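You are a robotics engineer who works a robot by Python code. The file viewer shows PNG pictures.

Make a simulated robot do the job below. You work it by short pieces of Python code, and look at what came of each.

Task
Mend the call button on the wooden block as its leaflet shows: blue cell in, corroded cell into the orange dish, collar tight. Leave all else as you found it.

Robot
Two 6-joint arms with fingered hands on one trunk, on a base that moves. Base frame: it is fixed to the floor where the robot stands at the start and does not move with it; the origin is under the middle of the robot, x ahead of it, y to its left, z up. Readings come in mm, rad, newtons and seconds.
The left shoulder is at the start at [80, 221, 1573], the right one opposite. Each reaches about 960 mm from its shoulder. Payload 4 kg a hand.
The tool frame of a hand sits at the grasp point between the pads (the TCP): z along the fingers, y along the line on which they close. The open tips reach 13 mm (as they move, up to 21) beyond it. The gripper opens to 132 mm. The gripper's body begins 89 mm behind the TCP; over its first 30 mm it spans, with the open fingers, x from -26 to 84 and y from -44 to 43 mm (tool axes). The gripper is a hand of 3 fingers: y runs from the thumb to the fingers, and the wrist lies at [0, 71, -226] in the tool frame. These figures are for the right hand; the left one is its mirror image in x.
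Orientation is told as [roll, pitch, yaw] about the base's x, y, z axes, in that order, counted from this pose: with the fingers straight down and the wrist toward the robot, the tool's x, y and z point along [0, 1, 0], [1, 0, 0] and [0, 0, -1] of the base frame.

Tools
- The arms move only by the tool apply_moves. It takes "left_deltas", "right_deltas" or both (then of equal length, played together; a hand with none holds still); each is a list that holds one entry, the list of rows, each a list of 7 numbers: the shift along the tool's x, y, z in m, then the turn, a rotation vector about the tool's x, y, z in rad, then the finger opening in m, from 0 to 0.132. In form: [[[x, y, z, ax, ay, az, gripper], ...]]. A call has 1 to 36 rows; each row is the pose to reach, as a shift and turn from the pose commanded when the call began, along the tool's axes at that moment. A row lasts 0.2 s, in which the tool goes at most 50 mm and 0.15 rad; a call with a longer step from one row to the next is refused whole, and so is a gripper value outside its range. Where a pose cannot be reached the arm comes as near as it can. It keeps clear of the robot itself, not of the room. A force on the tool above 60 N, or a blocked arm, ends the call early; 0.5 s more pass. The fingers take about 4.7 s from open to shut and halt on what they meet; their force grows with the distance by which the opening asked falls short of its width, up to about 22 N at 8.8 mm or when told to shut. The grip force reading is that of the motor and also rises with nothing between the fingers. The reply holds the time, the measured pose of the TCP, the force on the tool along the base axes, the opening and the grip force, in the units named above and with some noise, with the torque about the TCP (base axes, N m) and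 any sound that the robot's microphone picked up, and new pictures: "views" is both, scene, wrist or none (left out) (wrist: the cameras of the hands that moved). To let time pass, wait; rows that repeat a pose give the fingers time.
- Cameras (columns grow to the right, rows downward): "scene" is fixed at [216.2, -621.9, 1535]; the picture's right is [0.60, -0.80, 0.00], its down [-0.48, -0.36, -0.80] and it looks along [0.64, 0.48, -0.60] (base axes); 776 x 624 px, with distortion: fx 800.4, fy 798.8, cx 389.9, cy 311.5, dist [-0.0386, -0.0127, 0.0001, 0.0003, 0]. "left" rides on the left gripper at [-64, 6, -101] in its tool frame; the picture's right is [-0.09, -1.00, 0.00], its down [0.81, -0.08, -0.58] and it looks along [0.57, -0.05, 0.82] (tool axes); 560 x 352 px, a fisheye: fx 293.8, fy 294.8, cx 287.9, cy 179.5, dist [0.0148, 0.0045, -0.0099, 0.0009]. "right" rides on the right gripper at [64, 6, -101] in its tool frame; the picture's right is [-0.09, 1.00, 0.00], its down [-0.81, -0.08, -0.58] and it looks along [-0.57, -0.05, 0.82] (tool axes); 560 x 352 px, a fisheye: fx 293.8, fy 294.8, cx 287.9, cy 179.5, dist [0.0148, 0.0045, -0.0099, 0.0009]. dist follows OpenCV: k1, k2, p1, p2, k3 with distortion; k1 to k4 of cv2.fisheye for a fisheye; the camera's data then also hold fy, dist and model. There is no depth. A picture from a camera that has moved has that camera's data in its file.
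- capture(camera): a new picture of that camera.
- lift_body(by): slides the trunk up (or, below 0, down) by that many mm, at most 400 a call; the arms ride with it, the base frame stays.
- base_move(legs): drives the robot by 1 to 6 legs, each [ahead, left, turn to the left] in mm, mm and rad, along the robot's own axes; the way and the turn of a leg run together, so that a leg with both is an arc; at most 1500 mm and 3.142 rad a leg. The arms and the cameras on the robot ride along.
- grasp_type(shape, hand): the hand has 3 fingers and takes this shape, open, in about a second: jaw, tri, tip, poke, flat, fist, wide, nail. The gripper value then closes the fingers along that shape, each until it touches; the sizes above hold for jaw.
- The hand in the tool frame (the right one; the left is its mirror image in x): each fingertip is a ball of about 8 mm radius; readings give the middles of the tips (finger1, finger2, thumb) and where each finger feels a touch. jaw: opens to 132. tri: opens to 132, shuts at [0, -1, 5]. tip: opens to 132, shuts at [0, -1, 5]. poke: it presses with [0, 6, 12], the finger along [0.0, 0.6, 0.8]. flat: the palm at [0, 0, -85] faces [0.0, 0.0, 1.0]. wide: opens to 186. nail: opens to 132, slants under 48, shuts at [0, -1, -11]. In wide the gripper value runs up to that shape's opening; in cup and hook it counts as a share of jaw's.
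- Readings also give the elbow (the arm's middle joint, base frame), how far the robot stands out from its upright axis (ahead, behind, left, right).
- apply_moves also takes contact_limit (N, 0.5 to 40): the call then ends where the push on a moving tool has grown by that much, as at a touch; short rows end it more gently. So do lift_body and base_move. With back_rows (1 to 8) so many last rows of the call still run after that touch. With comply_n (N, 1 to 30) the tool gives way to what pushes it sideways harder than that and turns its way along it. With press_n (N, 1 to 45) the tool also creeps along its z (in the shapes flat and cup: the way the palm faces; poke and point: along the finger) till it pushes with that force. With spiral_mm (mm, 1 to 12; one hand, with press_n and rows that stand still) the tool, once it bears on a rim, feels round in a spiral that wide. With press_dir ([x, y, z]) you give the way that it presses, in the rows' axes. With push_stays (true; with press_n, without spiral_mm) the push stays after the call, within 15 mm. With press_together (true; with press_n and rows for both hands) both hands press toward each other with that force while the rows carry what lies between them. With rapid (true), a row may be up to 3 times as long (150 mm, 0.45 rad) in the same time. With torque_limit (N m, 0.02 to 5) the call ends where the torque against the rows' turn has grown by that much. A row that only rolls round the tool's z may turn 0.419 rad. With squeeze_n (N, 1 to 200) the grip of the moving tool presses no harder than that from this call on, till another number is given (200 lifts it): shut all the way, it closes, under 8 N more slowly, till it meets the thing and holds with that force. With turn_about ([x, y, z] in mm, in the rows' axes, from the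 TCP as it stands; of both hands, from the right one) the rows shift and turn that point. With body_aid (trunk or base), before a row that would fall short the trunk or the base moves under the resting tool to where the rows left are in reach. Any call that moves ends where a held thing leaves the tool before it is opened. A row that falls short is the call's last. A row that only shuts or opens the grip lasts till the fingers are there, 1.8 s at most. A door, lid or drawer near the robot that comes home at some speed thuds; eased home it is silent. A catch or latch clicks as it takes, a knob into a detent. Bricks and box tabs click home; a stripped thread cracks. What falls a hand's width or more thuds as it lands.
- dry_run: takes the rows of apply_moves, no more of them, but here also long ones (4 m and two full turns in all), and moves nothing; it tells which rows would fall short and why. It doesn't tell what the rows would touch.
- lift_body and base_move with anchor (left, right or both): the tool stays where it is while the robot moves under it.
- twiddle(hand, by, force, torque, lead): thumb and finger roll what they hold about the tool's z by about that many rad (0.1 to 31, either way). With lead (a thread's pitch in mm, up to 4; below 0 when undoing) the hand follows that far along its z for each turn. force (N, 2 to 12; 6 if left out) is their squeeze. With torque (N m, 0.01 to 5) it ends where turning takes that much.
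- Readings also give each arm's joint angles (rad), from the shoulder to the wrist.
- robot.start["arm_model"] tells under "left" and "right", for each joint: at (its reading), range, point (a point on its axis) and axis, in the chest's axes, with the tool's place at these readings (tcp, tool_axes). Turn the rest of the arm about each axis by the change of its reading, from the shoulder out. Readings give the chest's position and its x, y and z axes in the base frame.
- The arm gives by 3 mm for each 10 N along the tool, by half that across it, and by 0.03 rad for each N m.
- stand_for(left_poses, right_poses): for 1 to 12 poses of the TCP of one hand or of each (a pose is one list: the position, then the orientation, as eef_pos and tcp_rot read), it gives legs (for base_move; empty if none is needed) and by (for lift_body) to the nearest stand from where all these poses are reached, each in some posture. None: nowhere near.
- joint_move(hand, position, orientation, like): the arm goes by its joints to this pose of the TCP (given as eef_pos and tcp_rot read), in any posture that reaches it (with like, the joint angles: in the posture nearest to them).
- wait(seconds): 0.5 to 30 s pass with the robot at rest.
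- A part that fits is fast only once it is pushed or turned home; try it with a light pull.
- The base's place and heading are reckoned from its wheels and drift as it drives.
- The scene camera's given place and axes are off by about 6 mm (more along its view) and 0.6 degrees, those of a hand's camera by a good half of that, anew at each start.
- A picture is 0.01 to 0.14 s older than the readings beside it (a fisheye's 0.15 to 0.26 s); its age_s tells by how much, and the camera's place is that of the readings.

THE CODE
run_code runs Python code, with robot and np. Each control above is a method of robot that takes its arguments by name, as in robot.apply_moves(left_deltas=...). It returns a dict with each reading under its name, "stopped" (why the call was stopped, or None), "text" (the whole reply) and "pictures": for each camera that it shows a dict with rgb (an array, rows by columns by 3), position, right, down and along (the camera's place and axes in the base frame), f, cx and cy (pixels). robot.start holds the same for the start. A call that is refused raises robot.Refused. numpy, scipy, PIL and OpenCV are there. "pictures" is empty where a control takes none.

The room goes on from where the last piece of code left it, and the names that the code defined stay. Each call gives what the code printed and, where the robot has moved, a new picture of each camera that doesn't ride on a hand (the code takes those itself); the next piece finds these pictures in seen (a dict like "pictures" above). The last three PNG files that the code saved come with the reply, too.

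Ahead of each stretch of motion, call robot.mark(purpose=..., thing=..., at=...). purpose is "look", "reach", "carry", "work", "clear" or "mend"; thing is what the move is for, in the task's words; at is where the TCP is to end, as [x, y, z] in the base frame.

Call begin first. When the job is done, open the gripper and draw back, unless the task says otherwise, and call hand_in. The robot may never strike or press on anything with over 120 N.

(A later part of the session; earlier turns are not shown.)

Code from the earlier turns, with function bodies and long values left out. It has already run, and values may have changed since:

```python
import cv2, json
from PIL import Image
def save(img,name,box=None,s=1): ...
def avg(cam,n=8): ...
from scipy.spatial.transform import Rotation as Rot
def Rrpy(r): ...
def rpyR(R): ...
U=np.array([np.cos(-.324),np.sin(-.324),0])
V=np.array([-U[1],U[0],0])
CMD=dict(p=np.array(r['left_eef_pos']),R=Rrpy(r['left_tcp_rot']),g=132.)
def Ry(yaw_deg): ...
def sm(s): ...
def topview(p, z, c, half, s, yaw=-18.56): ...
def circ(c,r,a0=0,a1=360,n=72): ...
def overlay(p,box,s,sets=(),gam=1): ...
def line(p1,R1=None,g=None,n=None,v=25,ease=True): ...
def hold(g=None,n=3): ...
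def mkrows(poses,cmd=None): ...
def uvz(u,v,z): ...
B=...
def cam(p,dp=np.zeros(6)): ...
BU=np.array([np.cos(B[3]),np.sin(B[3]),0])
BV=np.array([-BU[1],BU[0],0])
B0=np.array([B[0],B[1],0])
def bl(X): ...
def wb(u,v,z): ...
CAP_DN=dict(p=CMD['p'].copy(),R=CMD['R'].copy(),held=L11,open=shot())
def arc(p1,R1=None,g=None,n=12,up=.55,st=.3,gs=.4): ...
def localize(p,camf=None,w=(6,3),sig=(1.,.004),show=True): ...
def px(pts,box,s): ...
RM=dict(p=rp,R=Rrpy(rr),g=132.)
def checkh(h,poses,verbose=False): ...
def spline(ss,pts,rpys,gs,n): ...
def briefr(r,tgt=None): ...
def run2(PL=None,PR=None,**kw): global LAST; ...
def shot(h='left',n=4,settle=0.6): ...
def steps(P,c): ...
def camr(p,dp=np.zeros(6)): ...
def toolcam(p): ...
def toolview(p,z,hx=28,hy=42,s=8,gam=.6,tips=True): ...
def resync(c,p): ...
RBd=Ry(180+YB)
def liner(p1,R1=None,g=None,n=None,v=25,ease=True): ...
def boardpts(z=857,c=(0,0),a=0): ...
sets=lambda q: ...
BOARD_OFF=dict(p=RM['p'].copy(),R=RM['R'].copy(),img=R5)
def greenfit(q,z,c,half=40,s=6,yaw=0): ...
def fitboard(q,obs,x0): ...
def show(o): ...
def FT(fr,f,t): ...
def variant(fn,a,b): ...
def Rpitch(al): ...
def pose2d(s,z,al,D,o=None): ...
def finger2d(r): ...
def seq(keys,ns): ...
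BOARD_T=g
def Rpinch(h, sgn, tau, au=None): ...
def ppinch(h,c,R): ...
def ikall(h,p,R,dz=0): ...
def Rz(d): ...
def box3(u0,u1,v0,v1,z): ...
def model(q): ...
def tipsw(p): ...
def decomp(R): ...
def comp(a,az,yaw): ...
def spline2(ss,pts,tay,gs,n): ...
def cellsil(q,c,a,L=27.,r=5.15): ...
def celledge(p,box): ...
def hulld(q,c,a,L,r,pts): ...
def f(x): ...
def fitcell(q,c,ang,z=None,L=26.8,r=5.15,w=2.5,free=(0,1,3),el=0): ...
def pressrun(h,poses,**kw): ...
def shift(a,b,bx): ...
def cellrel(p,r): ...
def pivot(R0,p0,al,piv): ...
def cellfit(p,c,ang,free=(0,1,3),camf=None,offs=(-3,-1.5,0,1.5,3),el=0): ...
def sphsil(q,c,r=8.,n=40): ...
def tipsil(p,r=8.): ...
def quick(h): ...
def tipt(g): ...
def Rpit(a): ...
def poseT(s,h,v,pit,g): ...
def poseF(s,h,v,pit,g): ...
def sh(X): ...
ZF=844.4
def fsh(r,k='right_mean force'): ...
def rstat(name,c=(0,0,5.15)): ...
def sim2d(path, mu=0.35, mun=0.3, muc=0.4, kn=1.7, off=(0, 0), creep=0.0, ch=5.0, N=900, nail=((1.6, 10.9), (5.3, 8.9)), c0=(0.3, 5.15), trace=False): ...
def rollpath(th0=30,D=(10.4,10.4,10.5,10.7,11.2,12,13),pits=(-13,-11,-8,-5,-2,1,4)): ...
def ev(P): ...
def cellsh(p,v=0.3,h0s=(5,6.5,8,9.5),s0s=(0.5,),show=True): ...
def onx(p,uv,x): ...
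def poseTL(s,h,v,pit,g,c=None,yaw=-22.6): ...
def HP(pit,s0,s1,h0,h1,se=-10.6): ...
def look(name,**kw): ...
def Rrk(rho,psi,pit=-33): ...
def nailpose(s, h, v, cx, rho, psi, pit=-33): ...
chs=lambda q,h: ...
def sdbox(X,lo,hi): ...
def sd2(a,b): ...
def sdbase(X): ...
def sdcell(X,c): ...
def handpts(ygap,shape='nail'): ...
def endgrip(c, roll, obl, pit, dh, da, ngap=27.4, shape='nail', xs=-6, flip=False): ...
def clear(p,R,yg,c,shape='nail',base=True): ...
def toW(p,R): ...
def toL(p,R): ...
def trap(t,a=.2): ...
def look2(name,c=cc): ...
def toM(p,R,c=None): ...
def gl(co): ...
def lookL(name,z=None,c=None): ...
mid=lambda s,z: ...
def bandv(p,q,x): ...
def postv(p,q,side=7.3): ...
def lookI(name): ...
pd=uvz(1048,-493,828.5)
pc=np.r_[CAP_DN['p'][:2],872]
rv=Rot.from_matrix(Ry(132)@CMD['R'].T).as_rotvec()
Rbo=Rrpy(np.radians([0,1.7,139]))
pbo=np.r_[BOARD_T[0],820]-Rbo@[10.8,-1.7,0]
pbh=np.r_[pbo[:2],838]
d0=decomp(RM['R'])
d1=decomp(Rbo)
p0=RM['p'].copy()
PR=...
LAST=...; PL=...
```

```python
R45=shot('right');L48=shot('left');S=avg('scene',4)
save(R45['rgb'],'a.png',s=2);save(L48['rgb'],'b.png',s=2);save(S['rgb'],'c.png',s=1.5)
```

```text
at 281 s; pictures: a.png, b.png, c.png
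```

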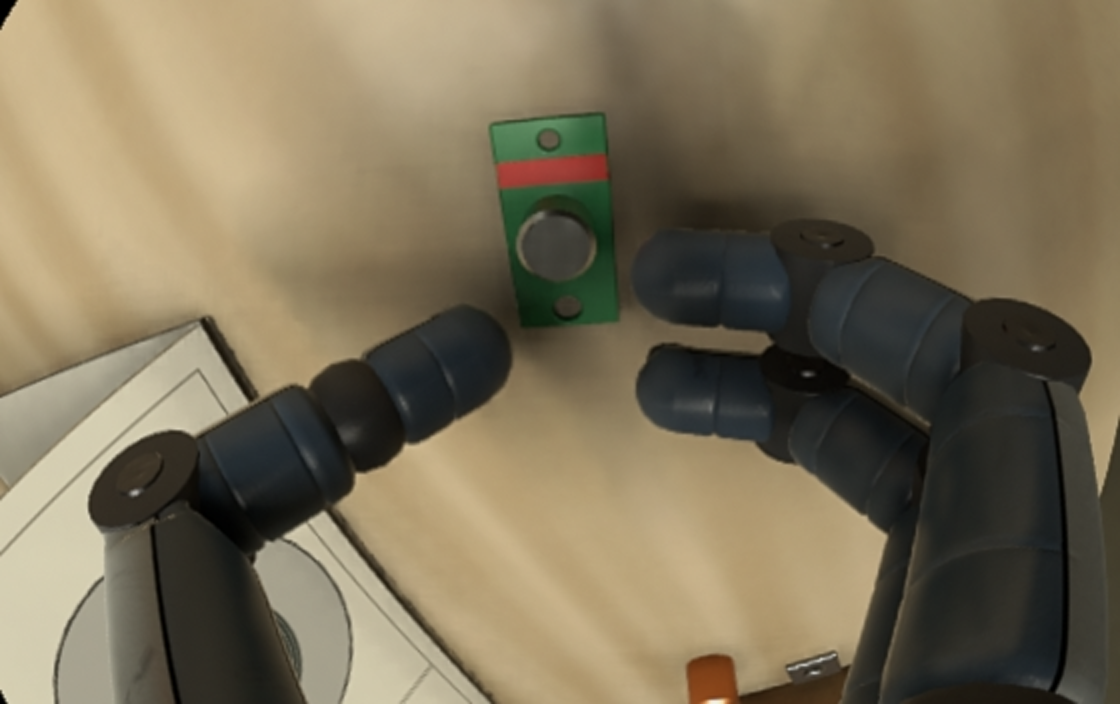

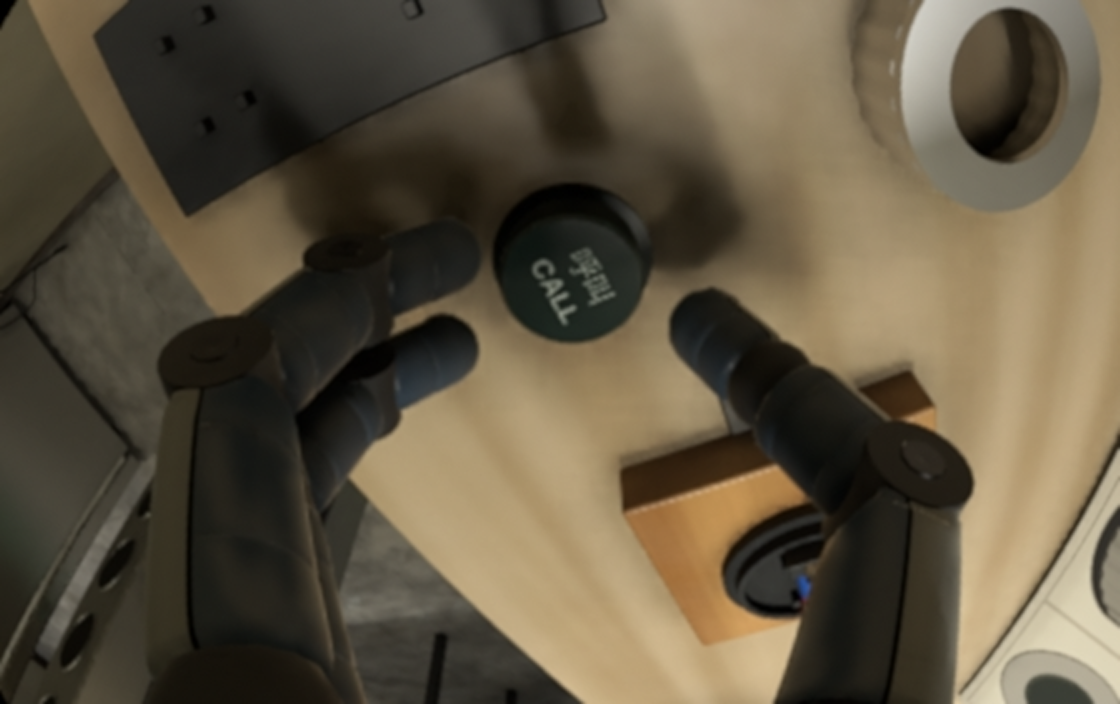

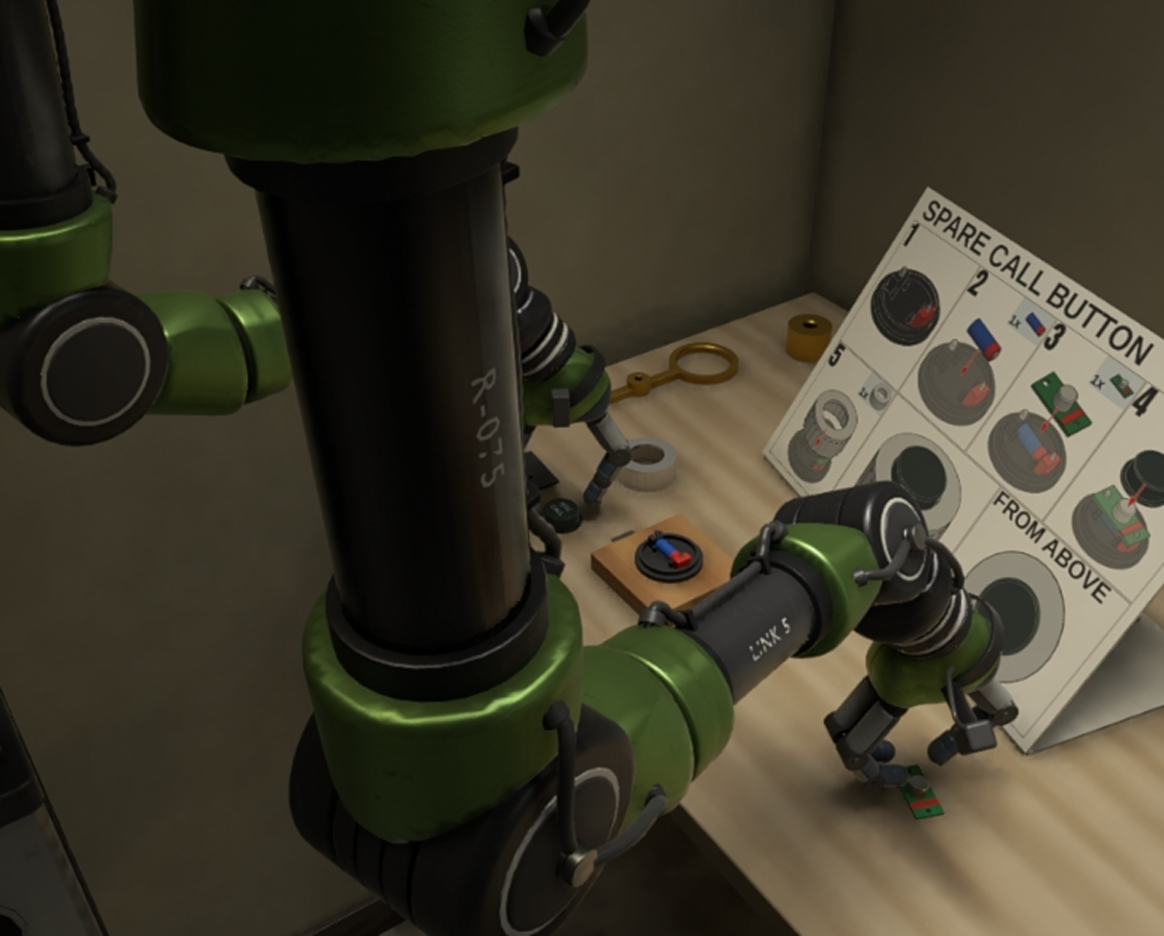

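```python
pr=np.r_[RM['p'][:2],822.0];pl=np.r_[CMD['p'][:2],835.5]
robot.mark(purpose='reach',thing='green board (right hand) and cap (left hand)',at=pr.round(1).tolist())
PR=liner(pr,n=5);PL=line(pl,n=5)
r=run2(PL,PR)
R46=shot('right');L49=shot('left')
save(R46['rgb'],'a.png',s=2);save(L49['rgb'],'b.png',s=2)
q=camr(R46);c,l,w,a=greenfit(q,822.5,RM['p']+RM['R'][:,0]*11);print(c,l,w,a,RM['R'].T@(np.r_[c,822.5]-RM['p']))
```

```text
t 282.1 stop None pos [911.3, -67.8, 835.0] rot [  0.   -0.1 131.4] F [-0.6, 0.3, -1.2] T [0.0, 0.01, 0.02] gap 41.9 gf 0.1 tips [[-11.4, 28.5, 5.6], [12.0, 27.9, 5.1], [-0.8, -29.1, 4.0]]
    {"left joints allow a turn about the tool's z of": [2.094, -0.524]}
    meas-cmd [-3.1 -1.2 -0.5] [ 0.04  0.04 -0.56] [-790.0, 50.0]
R t 282.1 stop None pos [819.6, -463.4, 822.1] rot [ -0.1   1.8 139.2] F [-0.1, 0.2, 0.3] T [-0.03, -0.01, 0.0] gap 20.3 gf 0.0 tips [[11.8, 18.0, -10.5], [-12.2, 18.1, -10.6], [-0.2, -19.5, -11.9]] trunk [-790.0, 50.0]
    {"right joints allow a turn about the tool's z of": [5.585, -0.349]}
    meas-cmd [-2.9 -1.7  0.1] [-0.01 -0.1   0.23]
[ 817.119 -471.512] 45.7 22.2 48.7 [10.992 -2.374 -0.43 ]
at 282 s; pictures: scene, a.png, b.png
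```

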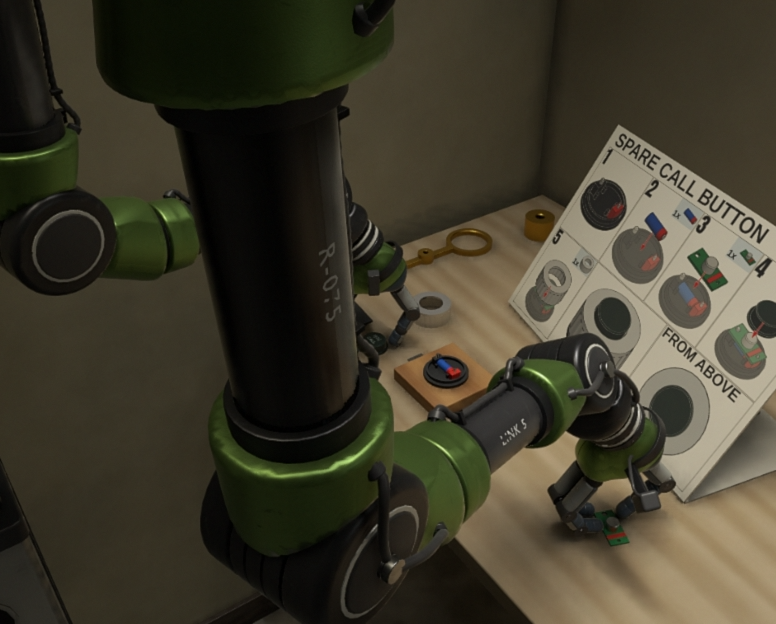

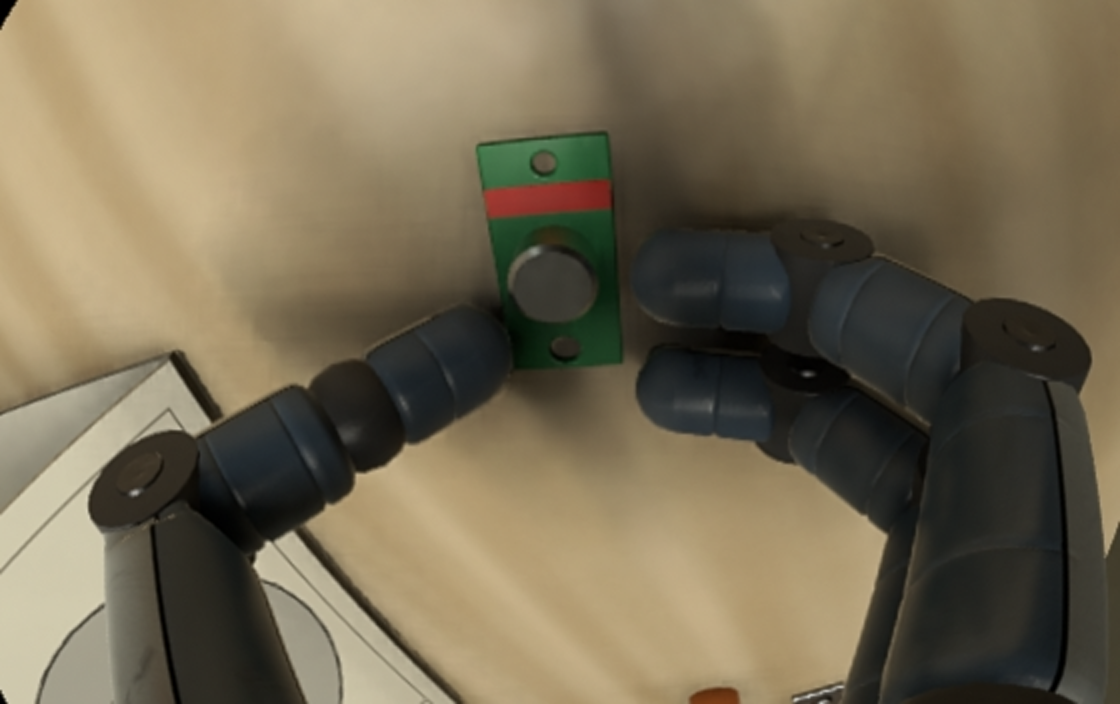

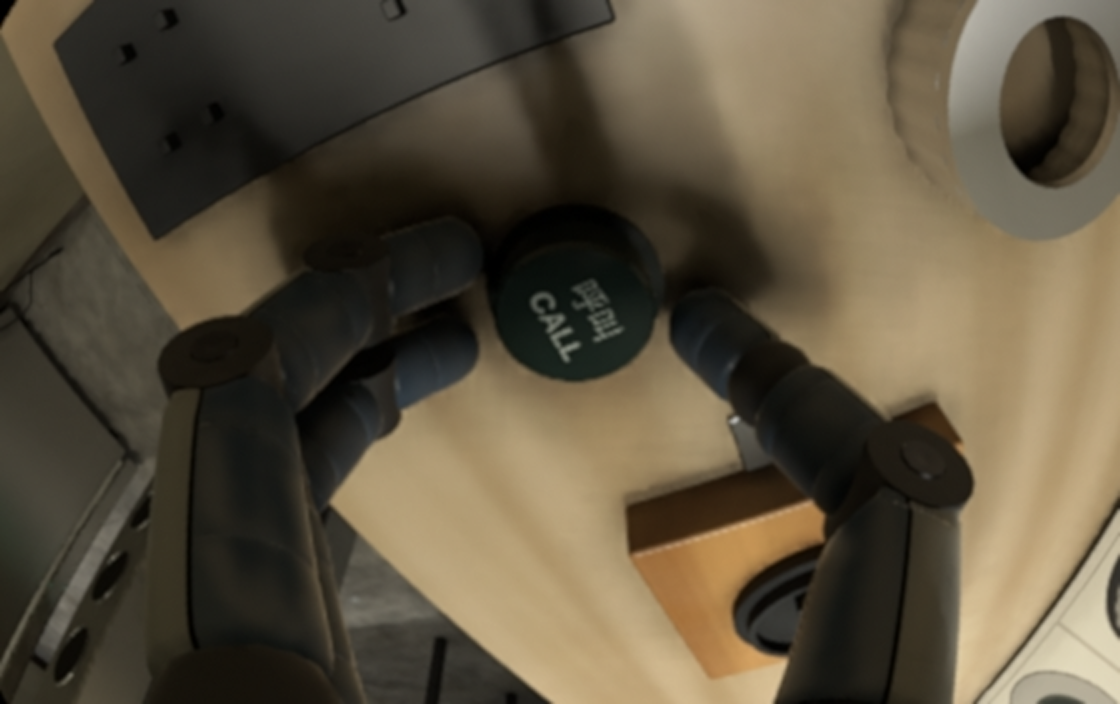

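```python
robot.mark(purpose='reach',thing='green board',at=[822.6,-461.7,819.0])
P=[(RM['p']-[0,0,z],Rbo,19.5) for z in (0.7,1.4,1.8,1.8,1.8)]
r=pressrun('right',P,press_n=3)
print(r['text'][:600])
```

```text
R t 283.3 stop None pos [818.7, -461.8, 818.6] rot [ -0.1   1.8 139.2] F [-0.3, 0.1, 3.4] T [-0.01, -0.03, 0.0] gap 20.6 gf 0.1 tips [[11.8, 18.0, -10.5], [-12.2, 18.1, -10.6], [-0.2, -19.5, -11.9]] trunk [-790.0, 50.0]
    {'right_mean force': [-0.14, 0.12, 2.43], 'right_touch': [None, [-12.2, 18.8, -3.3], [-0.1, -16.9, -2.1]], "right joints allow a turn about the tool's z of": [5.585, -0.524]}
    meas-cmd [-3.8 -0.1 -1.6] [-0.01 -0.1   0.23]
t: 283.3
left_eef_pos: [911.1, -67.5, 835.0]
left_tcp_rot: [0.0, -0.001, 2.294]
left_wrist_force: [-0.8, 0.6, 0.2]
left_mean force: [-0.49, 0.38, -0.07]
left_ft_torque: [0.01, 0.01, 0.01]
left_finger_gap: 41.9
left_finger_force: 0.1
left_shape: jaw
left_fingertips: [[-11.4, 28.5, 5.6], [12.0, 27.9, 5.1], [-0.8, -29.1, 4.0]]
left_joint angles: [0.209, -0.194, 0.0, 1.576, 0.576, -0.916, 2.15]
left_elbow: [535.7, 19.7, 1164.6]
right_eef_pos: [818.7, -461.8, 818.6]
right_tcp_rot: [-0.001, 0.031, 2.43]
right_wrist_force: [-0.3, 0.1, 3.4]
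right_mean force: [-0.14, 0.12, 2.43]
right_ft_torque: [-0.01
at 283 s; pictures: scene
```

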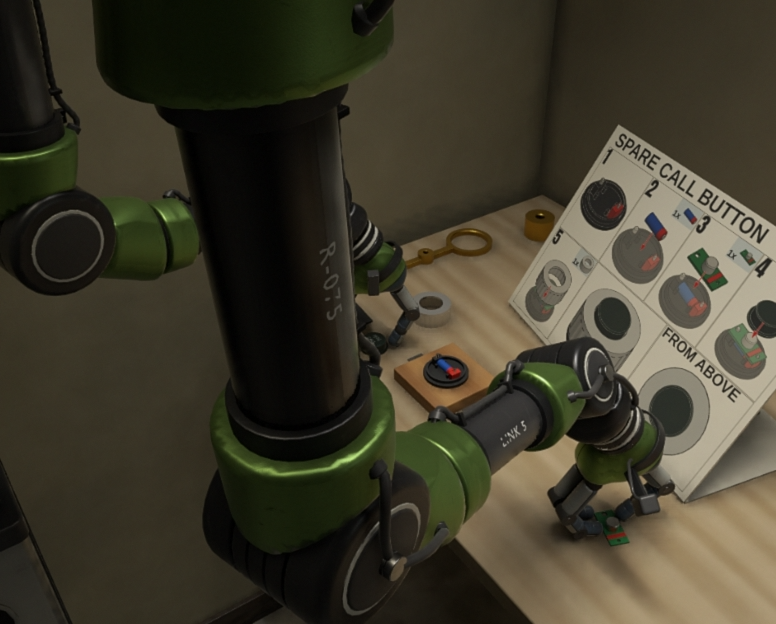

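```python
R47=quick('right');q=camr(R47);c,l,w,a=greenfit(q,822.5,RM['p']+RM['R'][:,0]*11);print(c,l,w,a,RM['R'].T@(np.r_[c,822.5]-RM['p']))
P=[(RM['p'].copy(),Rbo,5.0)]*4
r=pressrun('right',P,press_n=3,squeeze_n=3)
R48=quick('right');q=camr(R48);c,l,w,a=greenfit(q,822.5,RM['p']+RM['R'][:,0]*11);print(c,l,w,a,RM['R'].T@(np.r_[c,822.5]-RM['p']))
save(R48['rgb'],'a.png',box=(170,40,400,250),s=4)
S=avg('scene',3);save(S['rgb'],'b.png',box=(540,460,680,570),s=6)
```

```text
[ 817.628 -470.824] 46.4 22.8 48.9 [10.139 -2.407 -3.83 ]
R t 285.0 stop None pos [818.3, -461.7, 818.5] rot [ -0.1   1.8 139.2] F [-0.5, 1.2, 3.3] T [-0.03, 0.01, 0.04] gap 13.7 gf 3.6 tips [[12.1, 14.4, -11.5], [-11.5, 13.8, -10.8], [0.5, -14.5, -13.3]] trunk [-790.0, 50.0]
    {'right_mean force': [-0.2, 0.15, 2.72], 'right_touch': [[10.5, 8.4, -3.7], [-11.0, 9.6, -3.3], [-0.3, -13.2, -3.7]], "right joints allow a turn about the tool's z of": [5.585, -0.524]}
    meas-cmd [-4.2 -0.  -0.1] [-0.01 -0.1   0.23]
[ 817.33  -470.808] 46.6 22.6 50.3 [10.322 -2.175 -3.937]
at 285 s; pictures: scene, a.png, b.png
```

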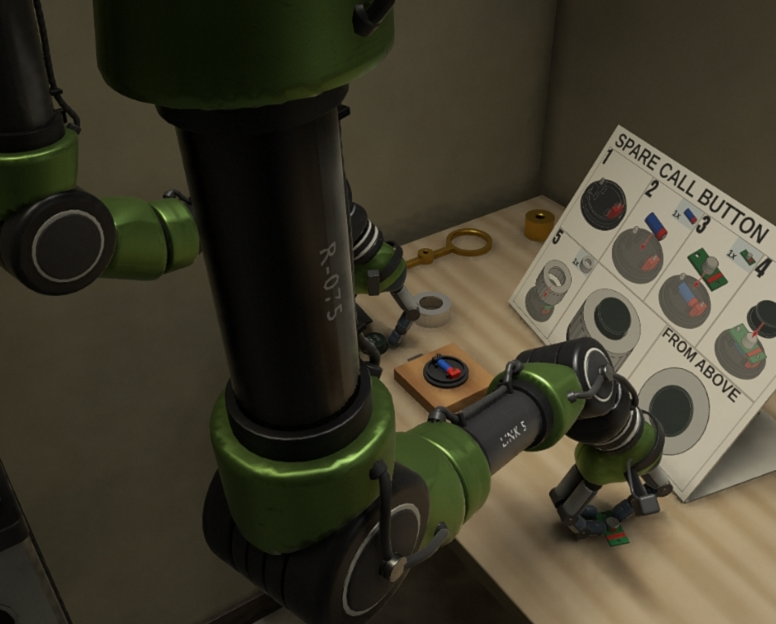

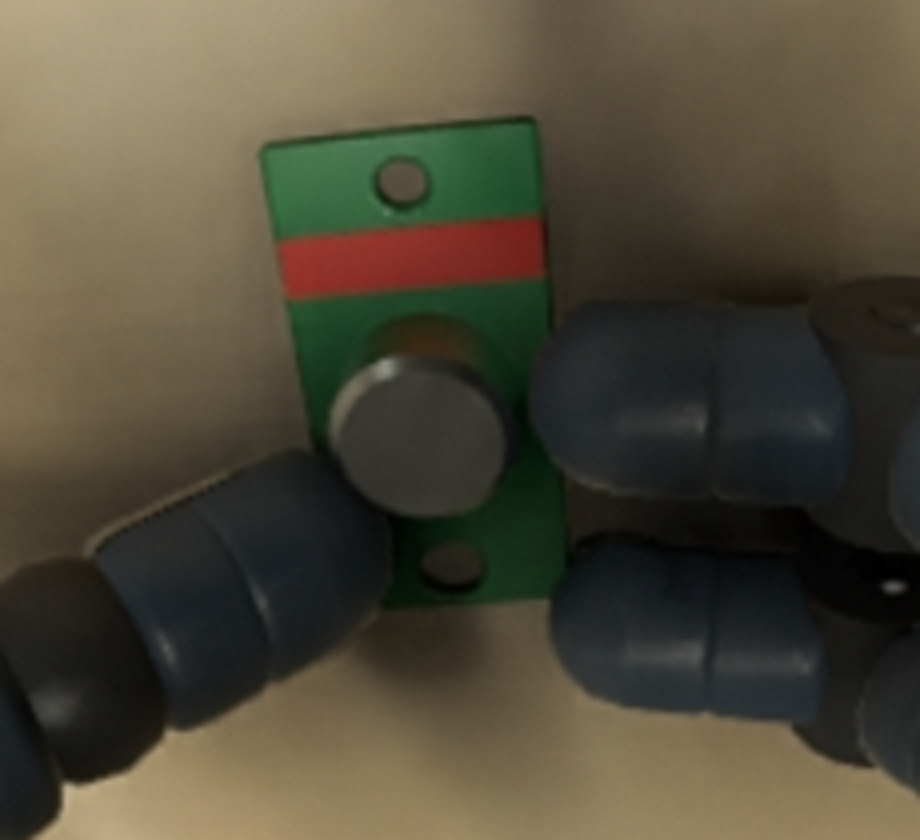

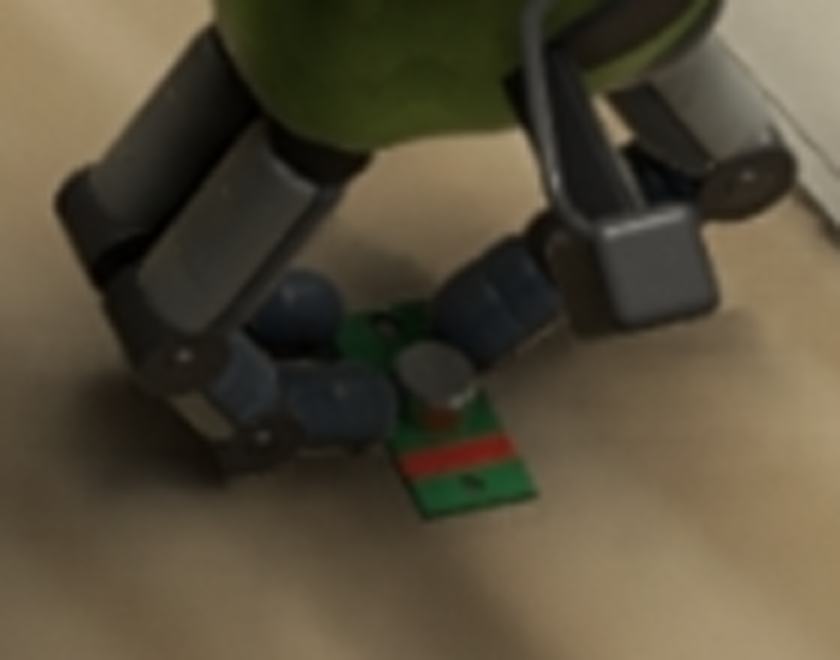

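```python
robot.mark(purpose='carry',thing='green board',at=[907.0,-183.0,856.0])
p0=RM['p'].copy()
P=[(p0+[0,0,z],Rbo,5.0) for z in (1.5,4,7)]
r=run2(None,P)
R49=shot('right');q=camr(R49);zb=RM['p'][2]+4;c,l,w,a=greenfit(q,zb,RM['p']+RM['R'][:,0]*11);print(c,l,w,a,RM['R'].T@(np.r_[c,zb]-RM['p']))
save(R49['rgb'],'a.png',box=(170,40,400,250),s=4)
S=avg('scene',3);save(S['rgb'],'b.png',box=(540,460,680,570),s=6)
```

```text
R t 286.0 stop None pos [818.0, -462.7, 823.5] rot [ -0.1   1.8 139.2] F [0.1, 0.7, -0.6] T [0.04, -0.02, -0.01] gap 13.7 gf 2.9 tips [[12.1, 14.4, -11.5], [-11.5, 13.8, -10.8], [0.5, -14.5, -13.3]] trunk [-790.0, 50.0]
    {'right_touch': [[12.4, 8.7, -3.7], [-10.1, 9.4, -3.9], [-0.1, -11.9, -3.8]], "right joints allow a turn about the tool's z of": [5.585, -0.349]}
    meas-cmd [-4.5 -1.  -2. ] [-0.01 -0.1   0.23]
[ 817.164 -470.832] 46.7 22.8 50.8 [10.449 -2.065 -3.94 ]
at 286 s; pictures: scene, a.png, b.png
```

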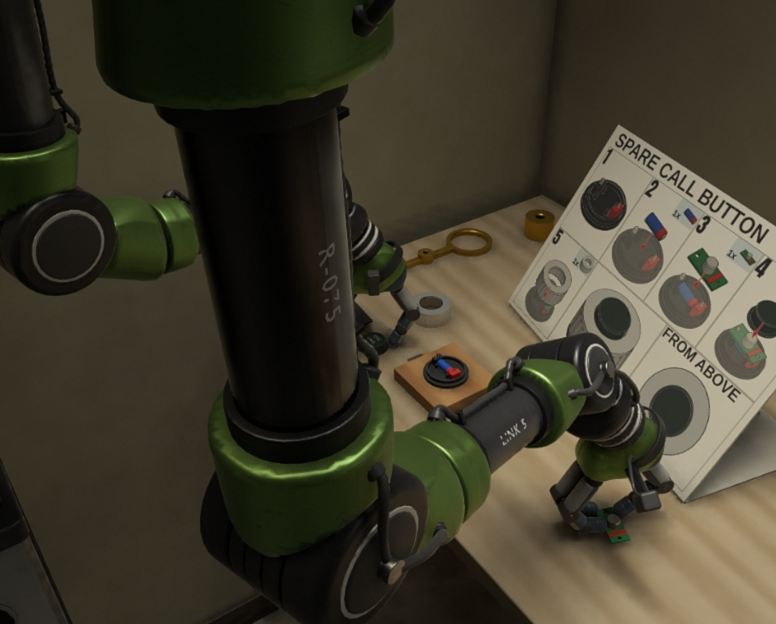

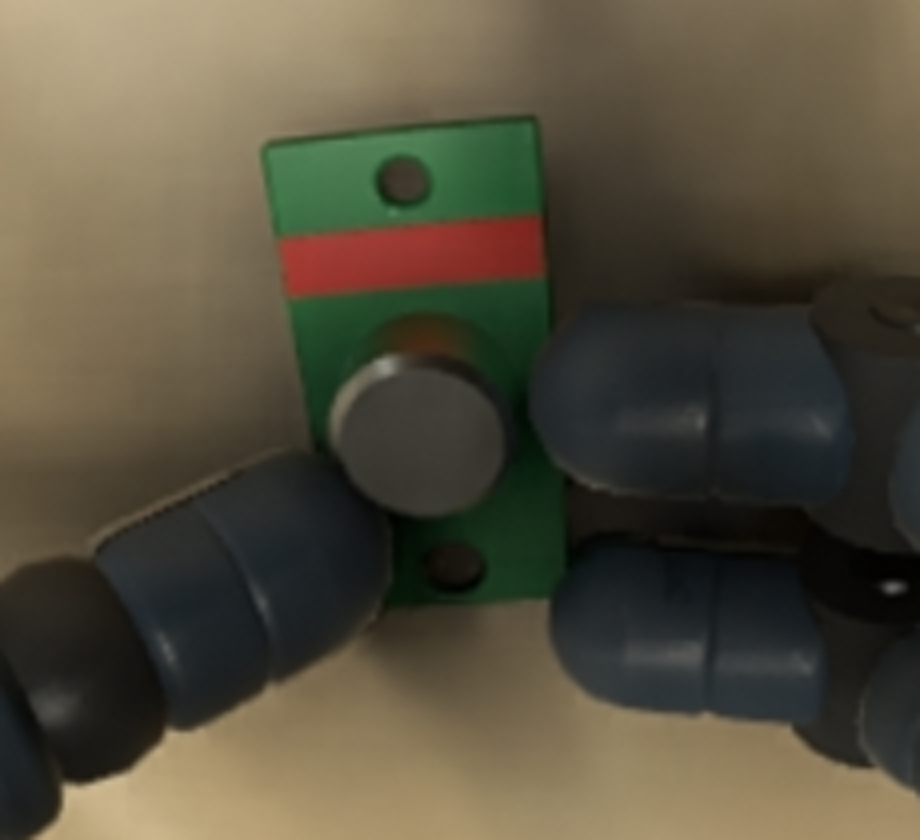

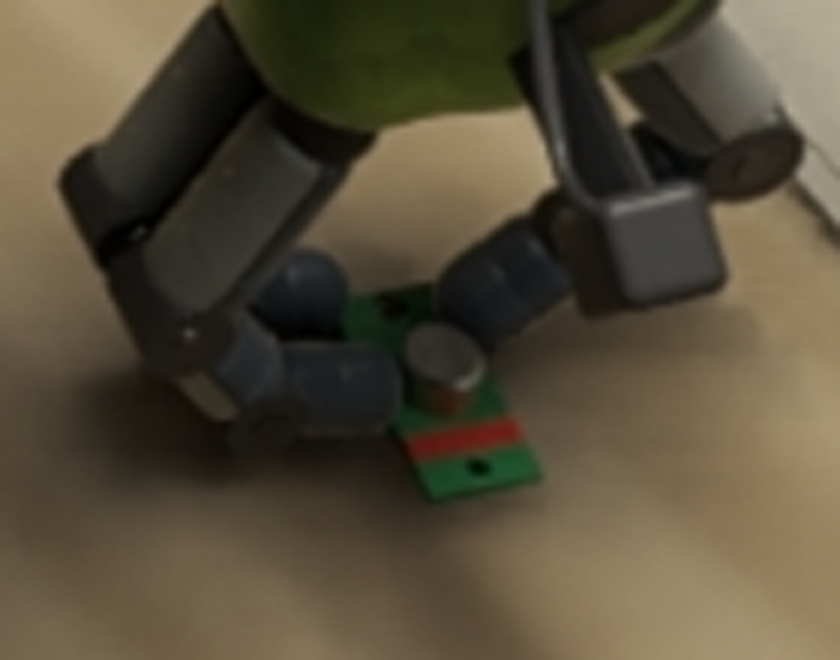

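```python
tc=toolcam(R49)
save(R49['rgb'],'a.png',box=(225,60,325,200),s=8)
# board frame in world
q=camr(R49);zb=RM['p'][2]+4.2
im=topview(q,zb,RM['p']+RM['R'][:,0]*10.4+RM['R'][:,1]*-2.0,28,16,yaw=229);save(im,'b.png')
print(B,B0,BU,BV,ZF)
Rbt=Rz(159.0-139)@Rbo;print(rpyR(Rbt))
cb=np.array([10.4,-2.05,-4.1])
pt=wb(0,0,870)-Rbt@cb;print(pt,pt@U,pt@V)
p0=RM['p'];a0=decomp(Rbo);a1=decomp(Rbt);print(a0,a1)
N=22;P=[]
for i in range(1,N+1):
    t=i/N;s=sm(t);z=p0[2]+(pt[2]-p0[2])*sm(t/0.55)
    P.append((np.r_[(p0+(pt-p0)*s)[:2],z],Rz(20*s)@Rbo,5.0))
print(steps(P,RM));checkh('right',P,True)
print(robot.dry_run(right_deltas=[mkrows(P,RM)])['text'])
Pcar=P
```

```text
[ 904.559 -193.33   836.957   -0.334   50.523] [ 904.559 -193.33     0.   ] [ 0.945 -0.328  0.   ] [0.328 0.945 0.   ] 844.4
[0.    0.03  2.775]
[ 906.487 -182.93   865.841] 917.5599953071999 115.17767488148267
(np.float64(1.7), np.float64(139.0), np.float64(139.0)) (np.float64(1.6999999999999997), np.float64(159.0), np.float64(159.0))
(np.float64(19.92451465186489), 0.023734379760403795)
[ 927. -174.  826.] [-0.301 -0.095  0.     1.445 -0.606 -0.853 -2.151] 0.0
[ 927. -169.  828.] [-0.315 -0.094  0.     1.451 -0.606 -0.862 -2.148] 0.0
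[ 926. -161.  832.] [-0.336 -0.092  0.     1.459 -0.607 -0.877 -2.143] 0.0
[ 926. -150.  836.] [-0.364 -0.088  0.     1.467 -0.608 -0.896 -2.136] 0.0
[ 926. -138.  840.] [-0.397 -0.082  0.     1.475 -0.61  -0.917 -2.128] 0.0
[ 925. -123.  845.] [-0.435 -0.073  0.     1.481 -0.612 -0.941 -2.119] 0.0
[ 925. -106.  850.] [-0.475 -0.06   0.     1.483 -0.615 -0.964 -2.109] 0.0
[924. -88. 855.] [-0.517 -0.045  0.     1.481 -0.618 -0.987 -2.098] 0.0
[923. -70. 859.] [-0.559 -0.026  0.     1.473 -0.622 -1.007 -2.087] 0.0
[923. -50. 863.] [-0.601 -0.004  0.     1.458 -0.626 -1.024 -2.075] 0.0
[922. -30. 865.] [-0.641  0.022  0.     1.437 -0.63  -1.036 -2.062] 0.0
[922. -11. 866.] [-0.679  0.05   0.     1.407 -0.636 -1.044 -2.047] 0.0
[921.   9. 866.] [-0.714  0.08   0.     1.371 -0.642 -1.046 -2.033] 0.0
[920.  28. 866.] [-0.747  0.111  0.     1.334 -0.648 -1.047 -2.019] 0.0
[920.  46. 866.] [-0.775  0.142  0.     1.295 -0.653 -1.045 -2.006] 0.0
[919.  62. 866.] [-0.801  0.172  0.     1.256 -0.658 -1.041 -1.995] 0.0
[919.  77. 866.] [-0.823  0.2    0.     1.218 -0.662 -1.037 -1.985] 0.0
[918.  90. 866.] [-0.841  0.226  0.     1.184 -0.666 -1.031 -1.976] 0.0
[918. 100. 866.] [-0.855  0.248  0.     1.153 -0.67  -1.026 -1.968] 0.0
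[918. 108. 866.] [-0.866  0.265  0.     1.13  -0.673 -1.021 -1.963] 0.0
[918. 113. 866.] [-0.873  0.276  0.     1.114 -0.675 -1.018 -1.959] 0.0
[918. 115. 866.] [-0.875  0.28   0.     1.109 -0.675 -1.016 -1.958] 0.0
right ik worst 0.0 margin 0.851 maxstep 0.042 qend [-0.875  0.28   0.     1.109 -0.675 -1.016 -1.958]
every row is in reach
right fingertips at the last pose, as now bent (base frame): [[883.0, -189.0, 875.0], [892.0, -167.0, 875.0], [915.0, -188.0, 878.0]]
at 286 s; pictures: scene, a.png, b.png
```

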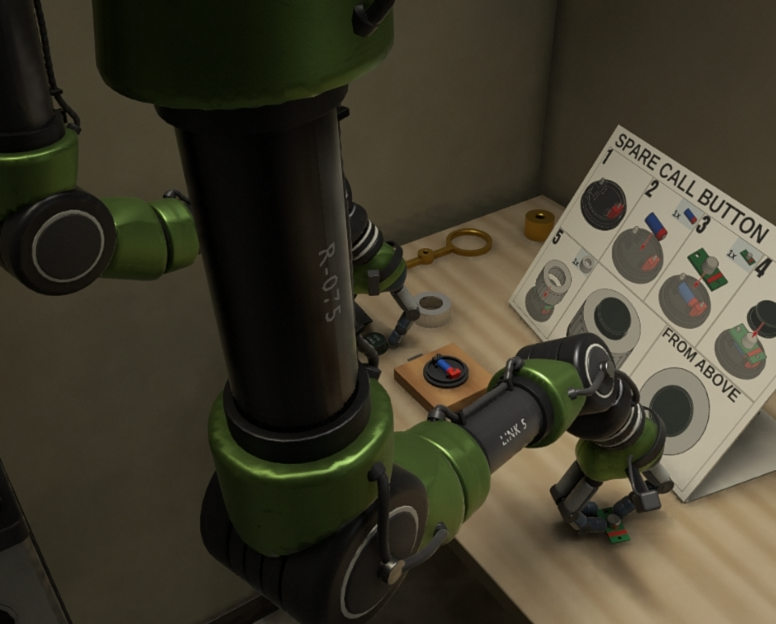

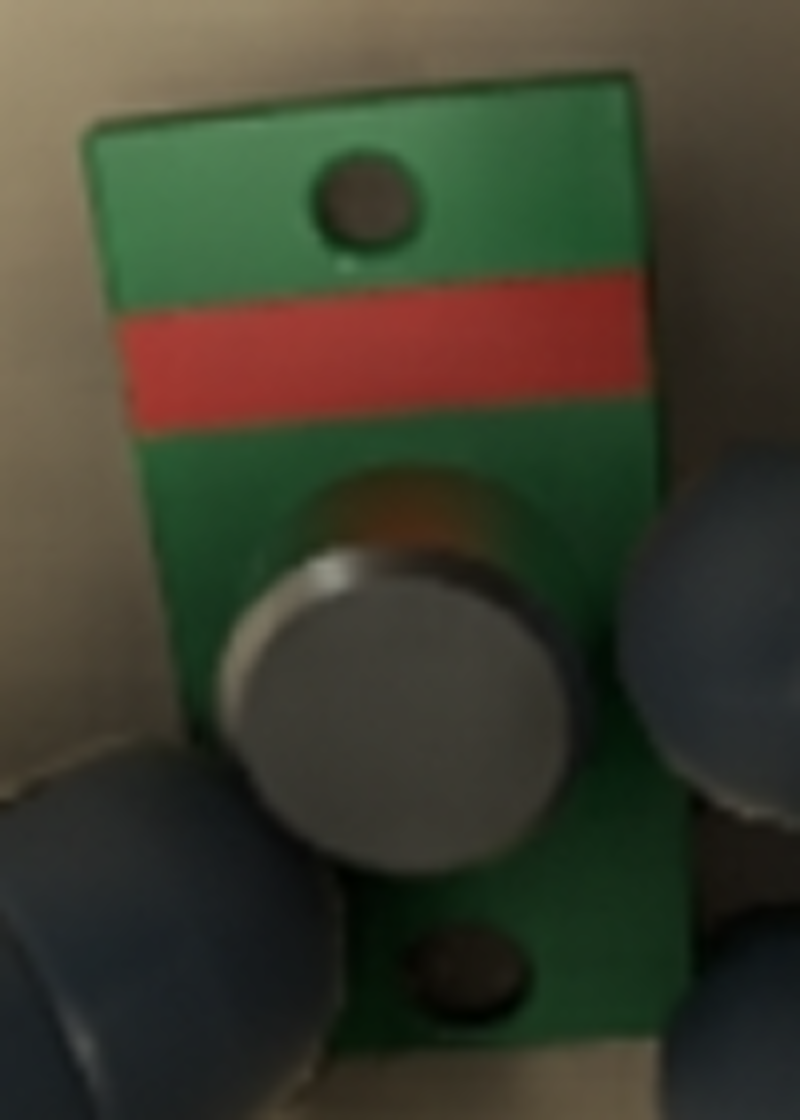

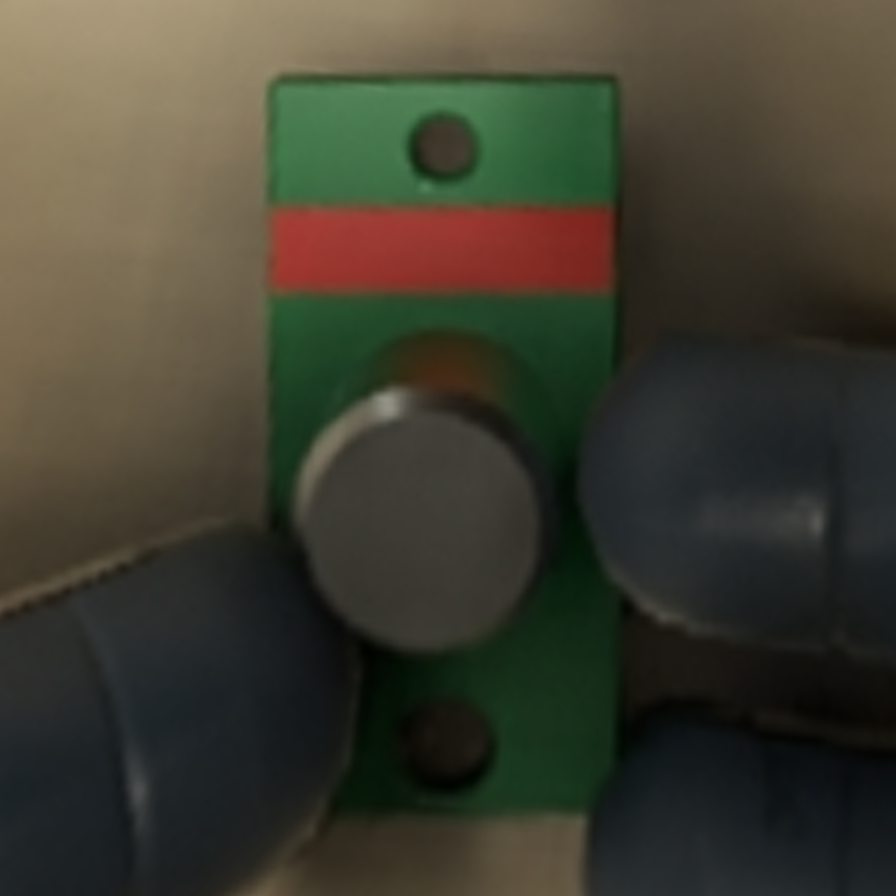

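```python
import re
pics={k:v for k,v in globals().items() if isinstance(v,dict) and 'rgb' in v and 'cp' in v and re.match(r'^[RL]\d+',k)}
for k,v in pics.items():
    b=bl(v['cp'])
    if np.hypot(b[0],b[1])<110: print(k,b.round(1),np.round(decomp(v['cR']),1),'d' in v,v.get('t'))
```

```text
L2 [-41.1  37.  938. ] [   9.1   68.5 -111.9] False None
L3 [  1.   -9.3 925.2] [   0.2 -140.2  167.3] False None
L4 [ -0.6  -1.5 860. ] [  0.  -93.5 164. ] False None
L5 [ -0.6  -1.5 860. ] [  0.  -93.5 164. ] False None
L6 [ -0.6  -1.5 860.2] [   0. -180. -166.] False None
L7 [ -0.3   0.6 900. ] [   0. -180.  132.] True None
L8 [  0.9  -0.2 875.5] [   0. -180.  132.] True None
L9 [  0.9  -0.2 875.5] [   0. -180.  132.] False None
L10 [  0.9  -0.2 899.5] [   0. -180.  132.] True None
L12 [ -0.2   0.4 898. ] [   0. -180.  139.] True None
R4 [ -1.9  -1.2 866.3] [  0.3   7.8 161.2] True None
R5 [ -0.4  -0.  865.3] [   0.  -180.   160.8] True None
R6 [ -0.4  -0.  876.3] [   0.  -180.   160.8] True None
L15 [ -2.2   0.  888.6] [  7.2 158.9 -19.3] True None
L16 [ -1.9  -0.3 888. ] [  7.2 159.  -19.2] False None
R20 [ -2.7   0.5 891.1] [  45.  -109.2   10.6] True None
R21 [ -3.   -1.3 863.6] [  45.  -109.2   10.6] True None
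R22 [ -2.6  -0.7 862.8] [  45.  -109.2   10.6] False None
R23 [ -2.   0. 888.] [   0.  -180.   160.8] True None
R24 [ -2.6  -2.  851.6] [  8.  -19.2 160.8] True None
R25 [ -2.6  -2.  849.9] [  8.  -19.2 160.8] True None
R26 [ -2.6  -0.7 846. ] [  8.  -19.2 160.8] True None
R27 [ -8.6   2.5 845.8] [  8.  -19.2 160.8] True None
R28 [ -8.6   2.5 845.8] [  8.  -19.2 160.8] True None
R29 [ -9.3   0.7 851.4] [  1.5 160.8 160.8] True None
R30 [ -2.8  -3.  857.3] [ 20.  -19.2 160.8] True None
R31 [ -4.7  -2.2 852.8] [ 33.  -19.2 160.8] True None
R32 [-10.2   3.  858.9] [ 33.  -19.2 160.8] True None
R33 [ -9.9   0.2 861. ] [ 33.  -19.2 160.8] True None
R34 [ -9.2   0.3 857.8] [ 36.7 -51.4 157.9] True None
R35 [ -8.9   7.3 860. ] [ 36.7 -51.4 157.9] True None
R36 [-22.7   1.3 858.9] [ 23.3 155.8  76.9] True None
R37 [-21.1   0.  848. ] [ 20.3 155.1  77.5] True None
R38 [-20.4   0.1 847.2] [ 20.3 155.1  77.5] True None
R39 [-21.    0.1 853.2] [ 20.3 155.1  77.5] True None
R40 [-26.  -5. 868.] [ 17. 156.  78.] False None
L39 [  6.2   1.2 867.5] [ 2.  65.3 65.3] True None
L40 [  6.7  -0.2 861. ] [ 2.  65.3 65.3] True None
L41 [  6.7   1.1 861. ] [ 2.  65.3 65.3] True None
L42 [  6.4   2.1 861. ] [ 2.  65.3 65.3] True None
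L43 [  6.4   2.1 862.6] [ 2.  65.3 65.3] True None
L44 [  5.8   1.9 859.6] [ 2.  65.3 65.3] True None
L45 [  5.8   1.9 873.6] [ 2.  65.3 65.3] True None
at 286 s; pictures: none, as the robot has not moved
```

```python
ims=[]
def pinpts(z): return np.r_[circ(wb(0,18.6,z),2.3,n=14),circ(wb(0,-18.6,z),1.6,n=12)]
for k,z in (('R4',858),('R6',861),('R23',861)):
    p=globals()[k];q=camr(p,p['d']);im=topview(q,z,wb(0,0,0),32,10,yaw=-19.16-90);im=(255*(im/255.)**.6).astype(np.uint8).copy()
    for vv,rr in ((18.6,2.3),(-18.6,1.6)): cv2.circle(im,(320,int(320+vv*10)),int(rr*10),(255,255,0),1)
    ims.append(im)
save(np.hstack(ims),'a.png')
ims=[]
for k,z in (('L12',858),('L15',861),('L45',861)):
    p=globals()[k];q=cam(p,p['d']);im=topview(q,z,wb(0,0,0),32,10,yaw=-19.16-90);im=(255*(im/255.)**.6).astype(np.uint8).copy()
    for vv,rr in ((18.6,2.3),(-18.6,1.6)): cv2.circle(im,(320,int(320+vv*10)),int(rr*10),(255,255,0),1)
    ims.append(im)
save(np.hstack(ims),'b.png')
```

```text
at 286 s; pictures: a.png, b.png
```

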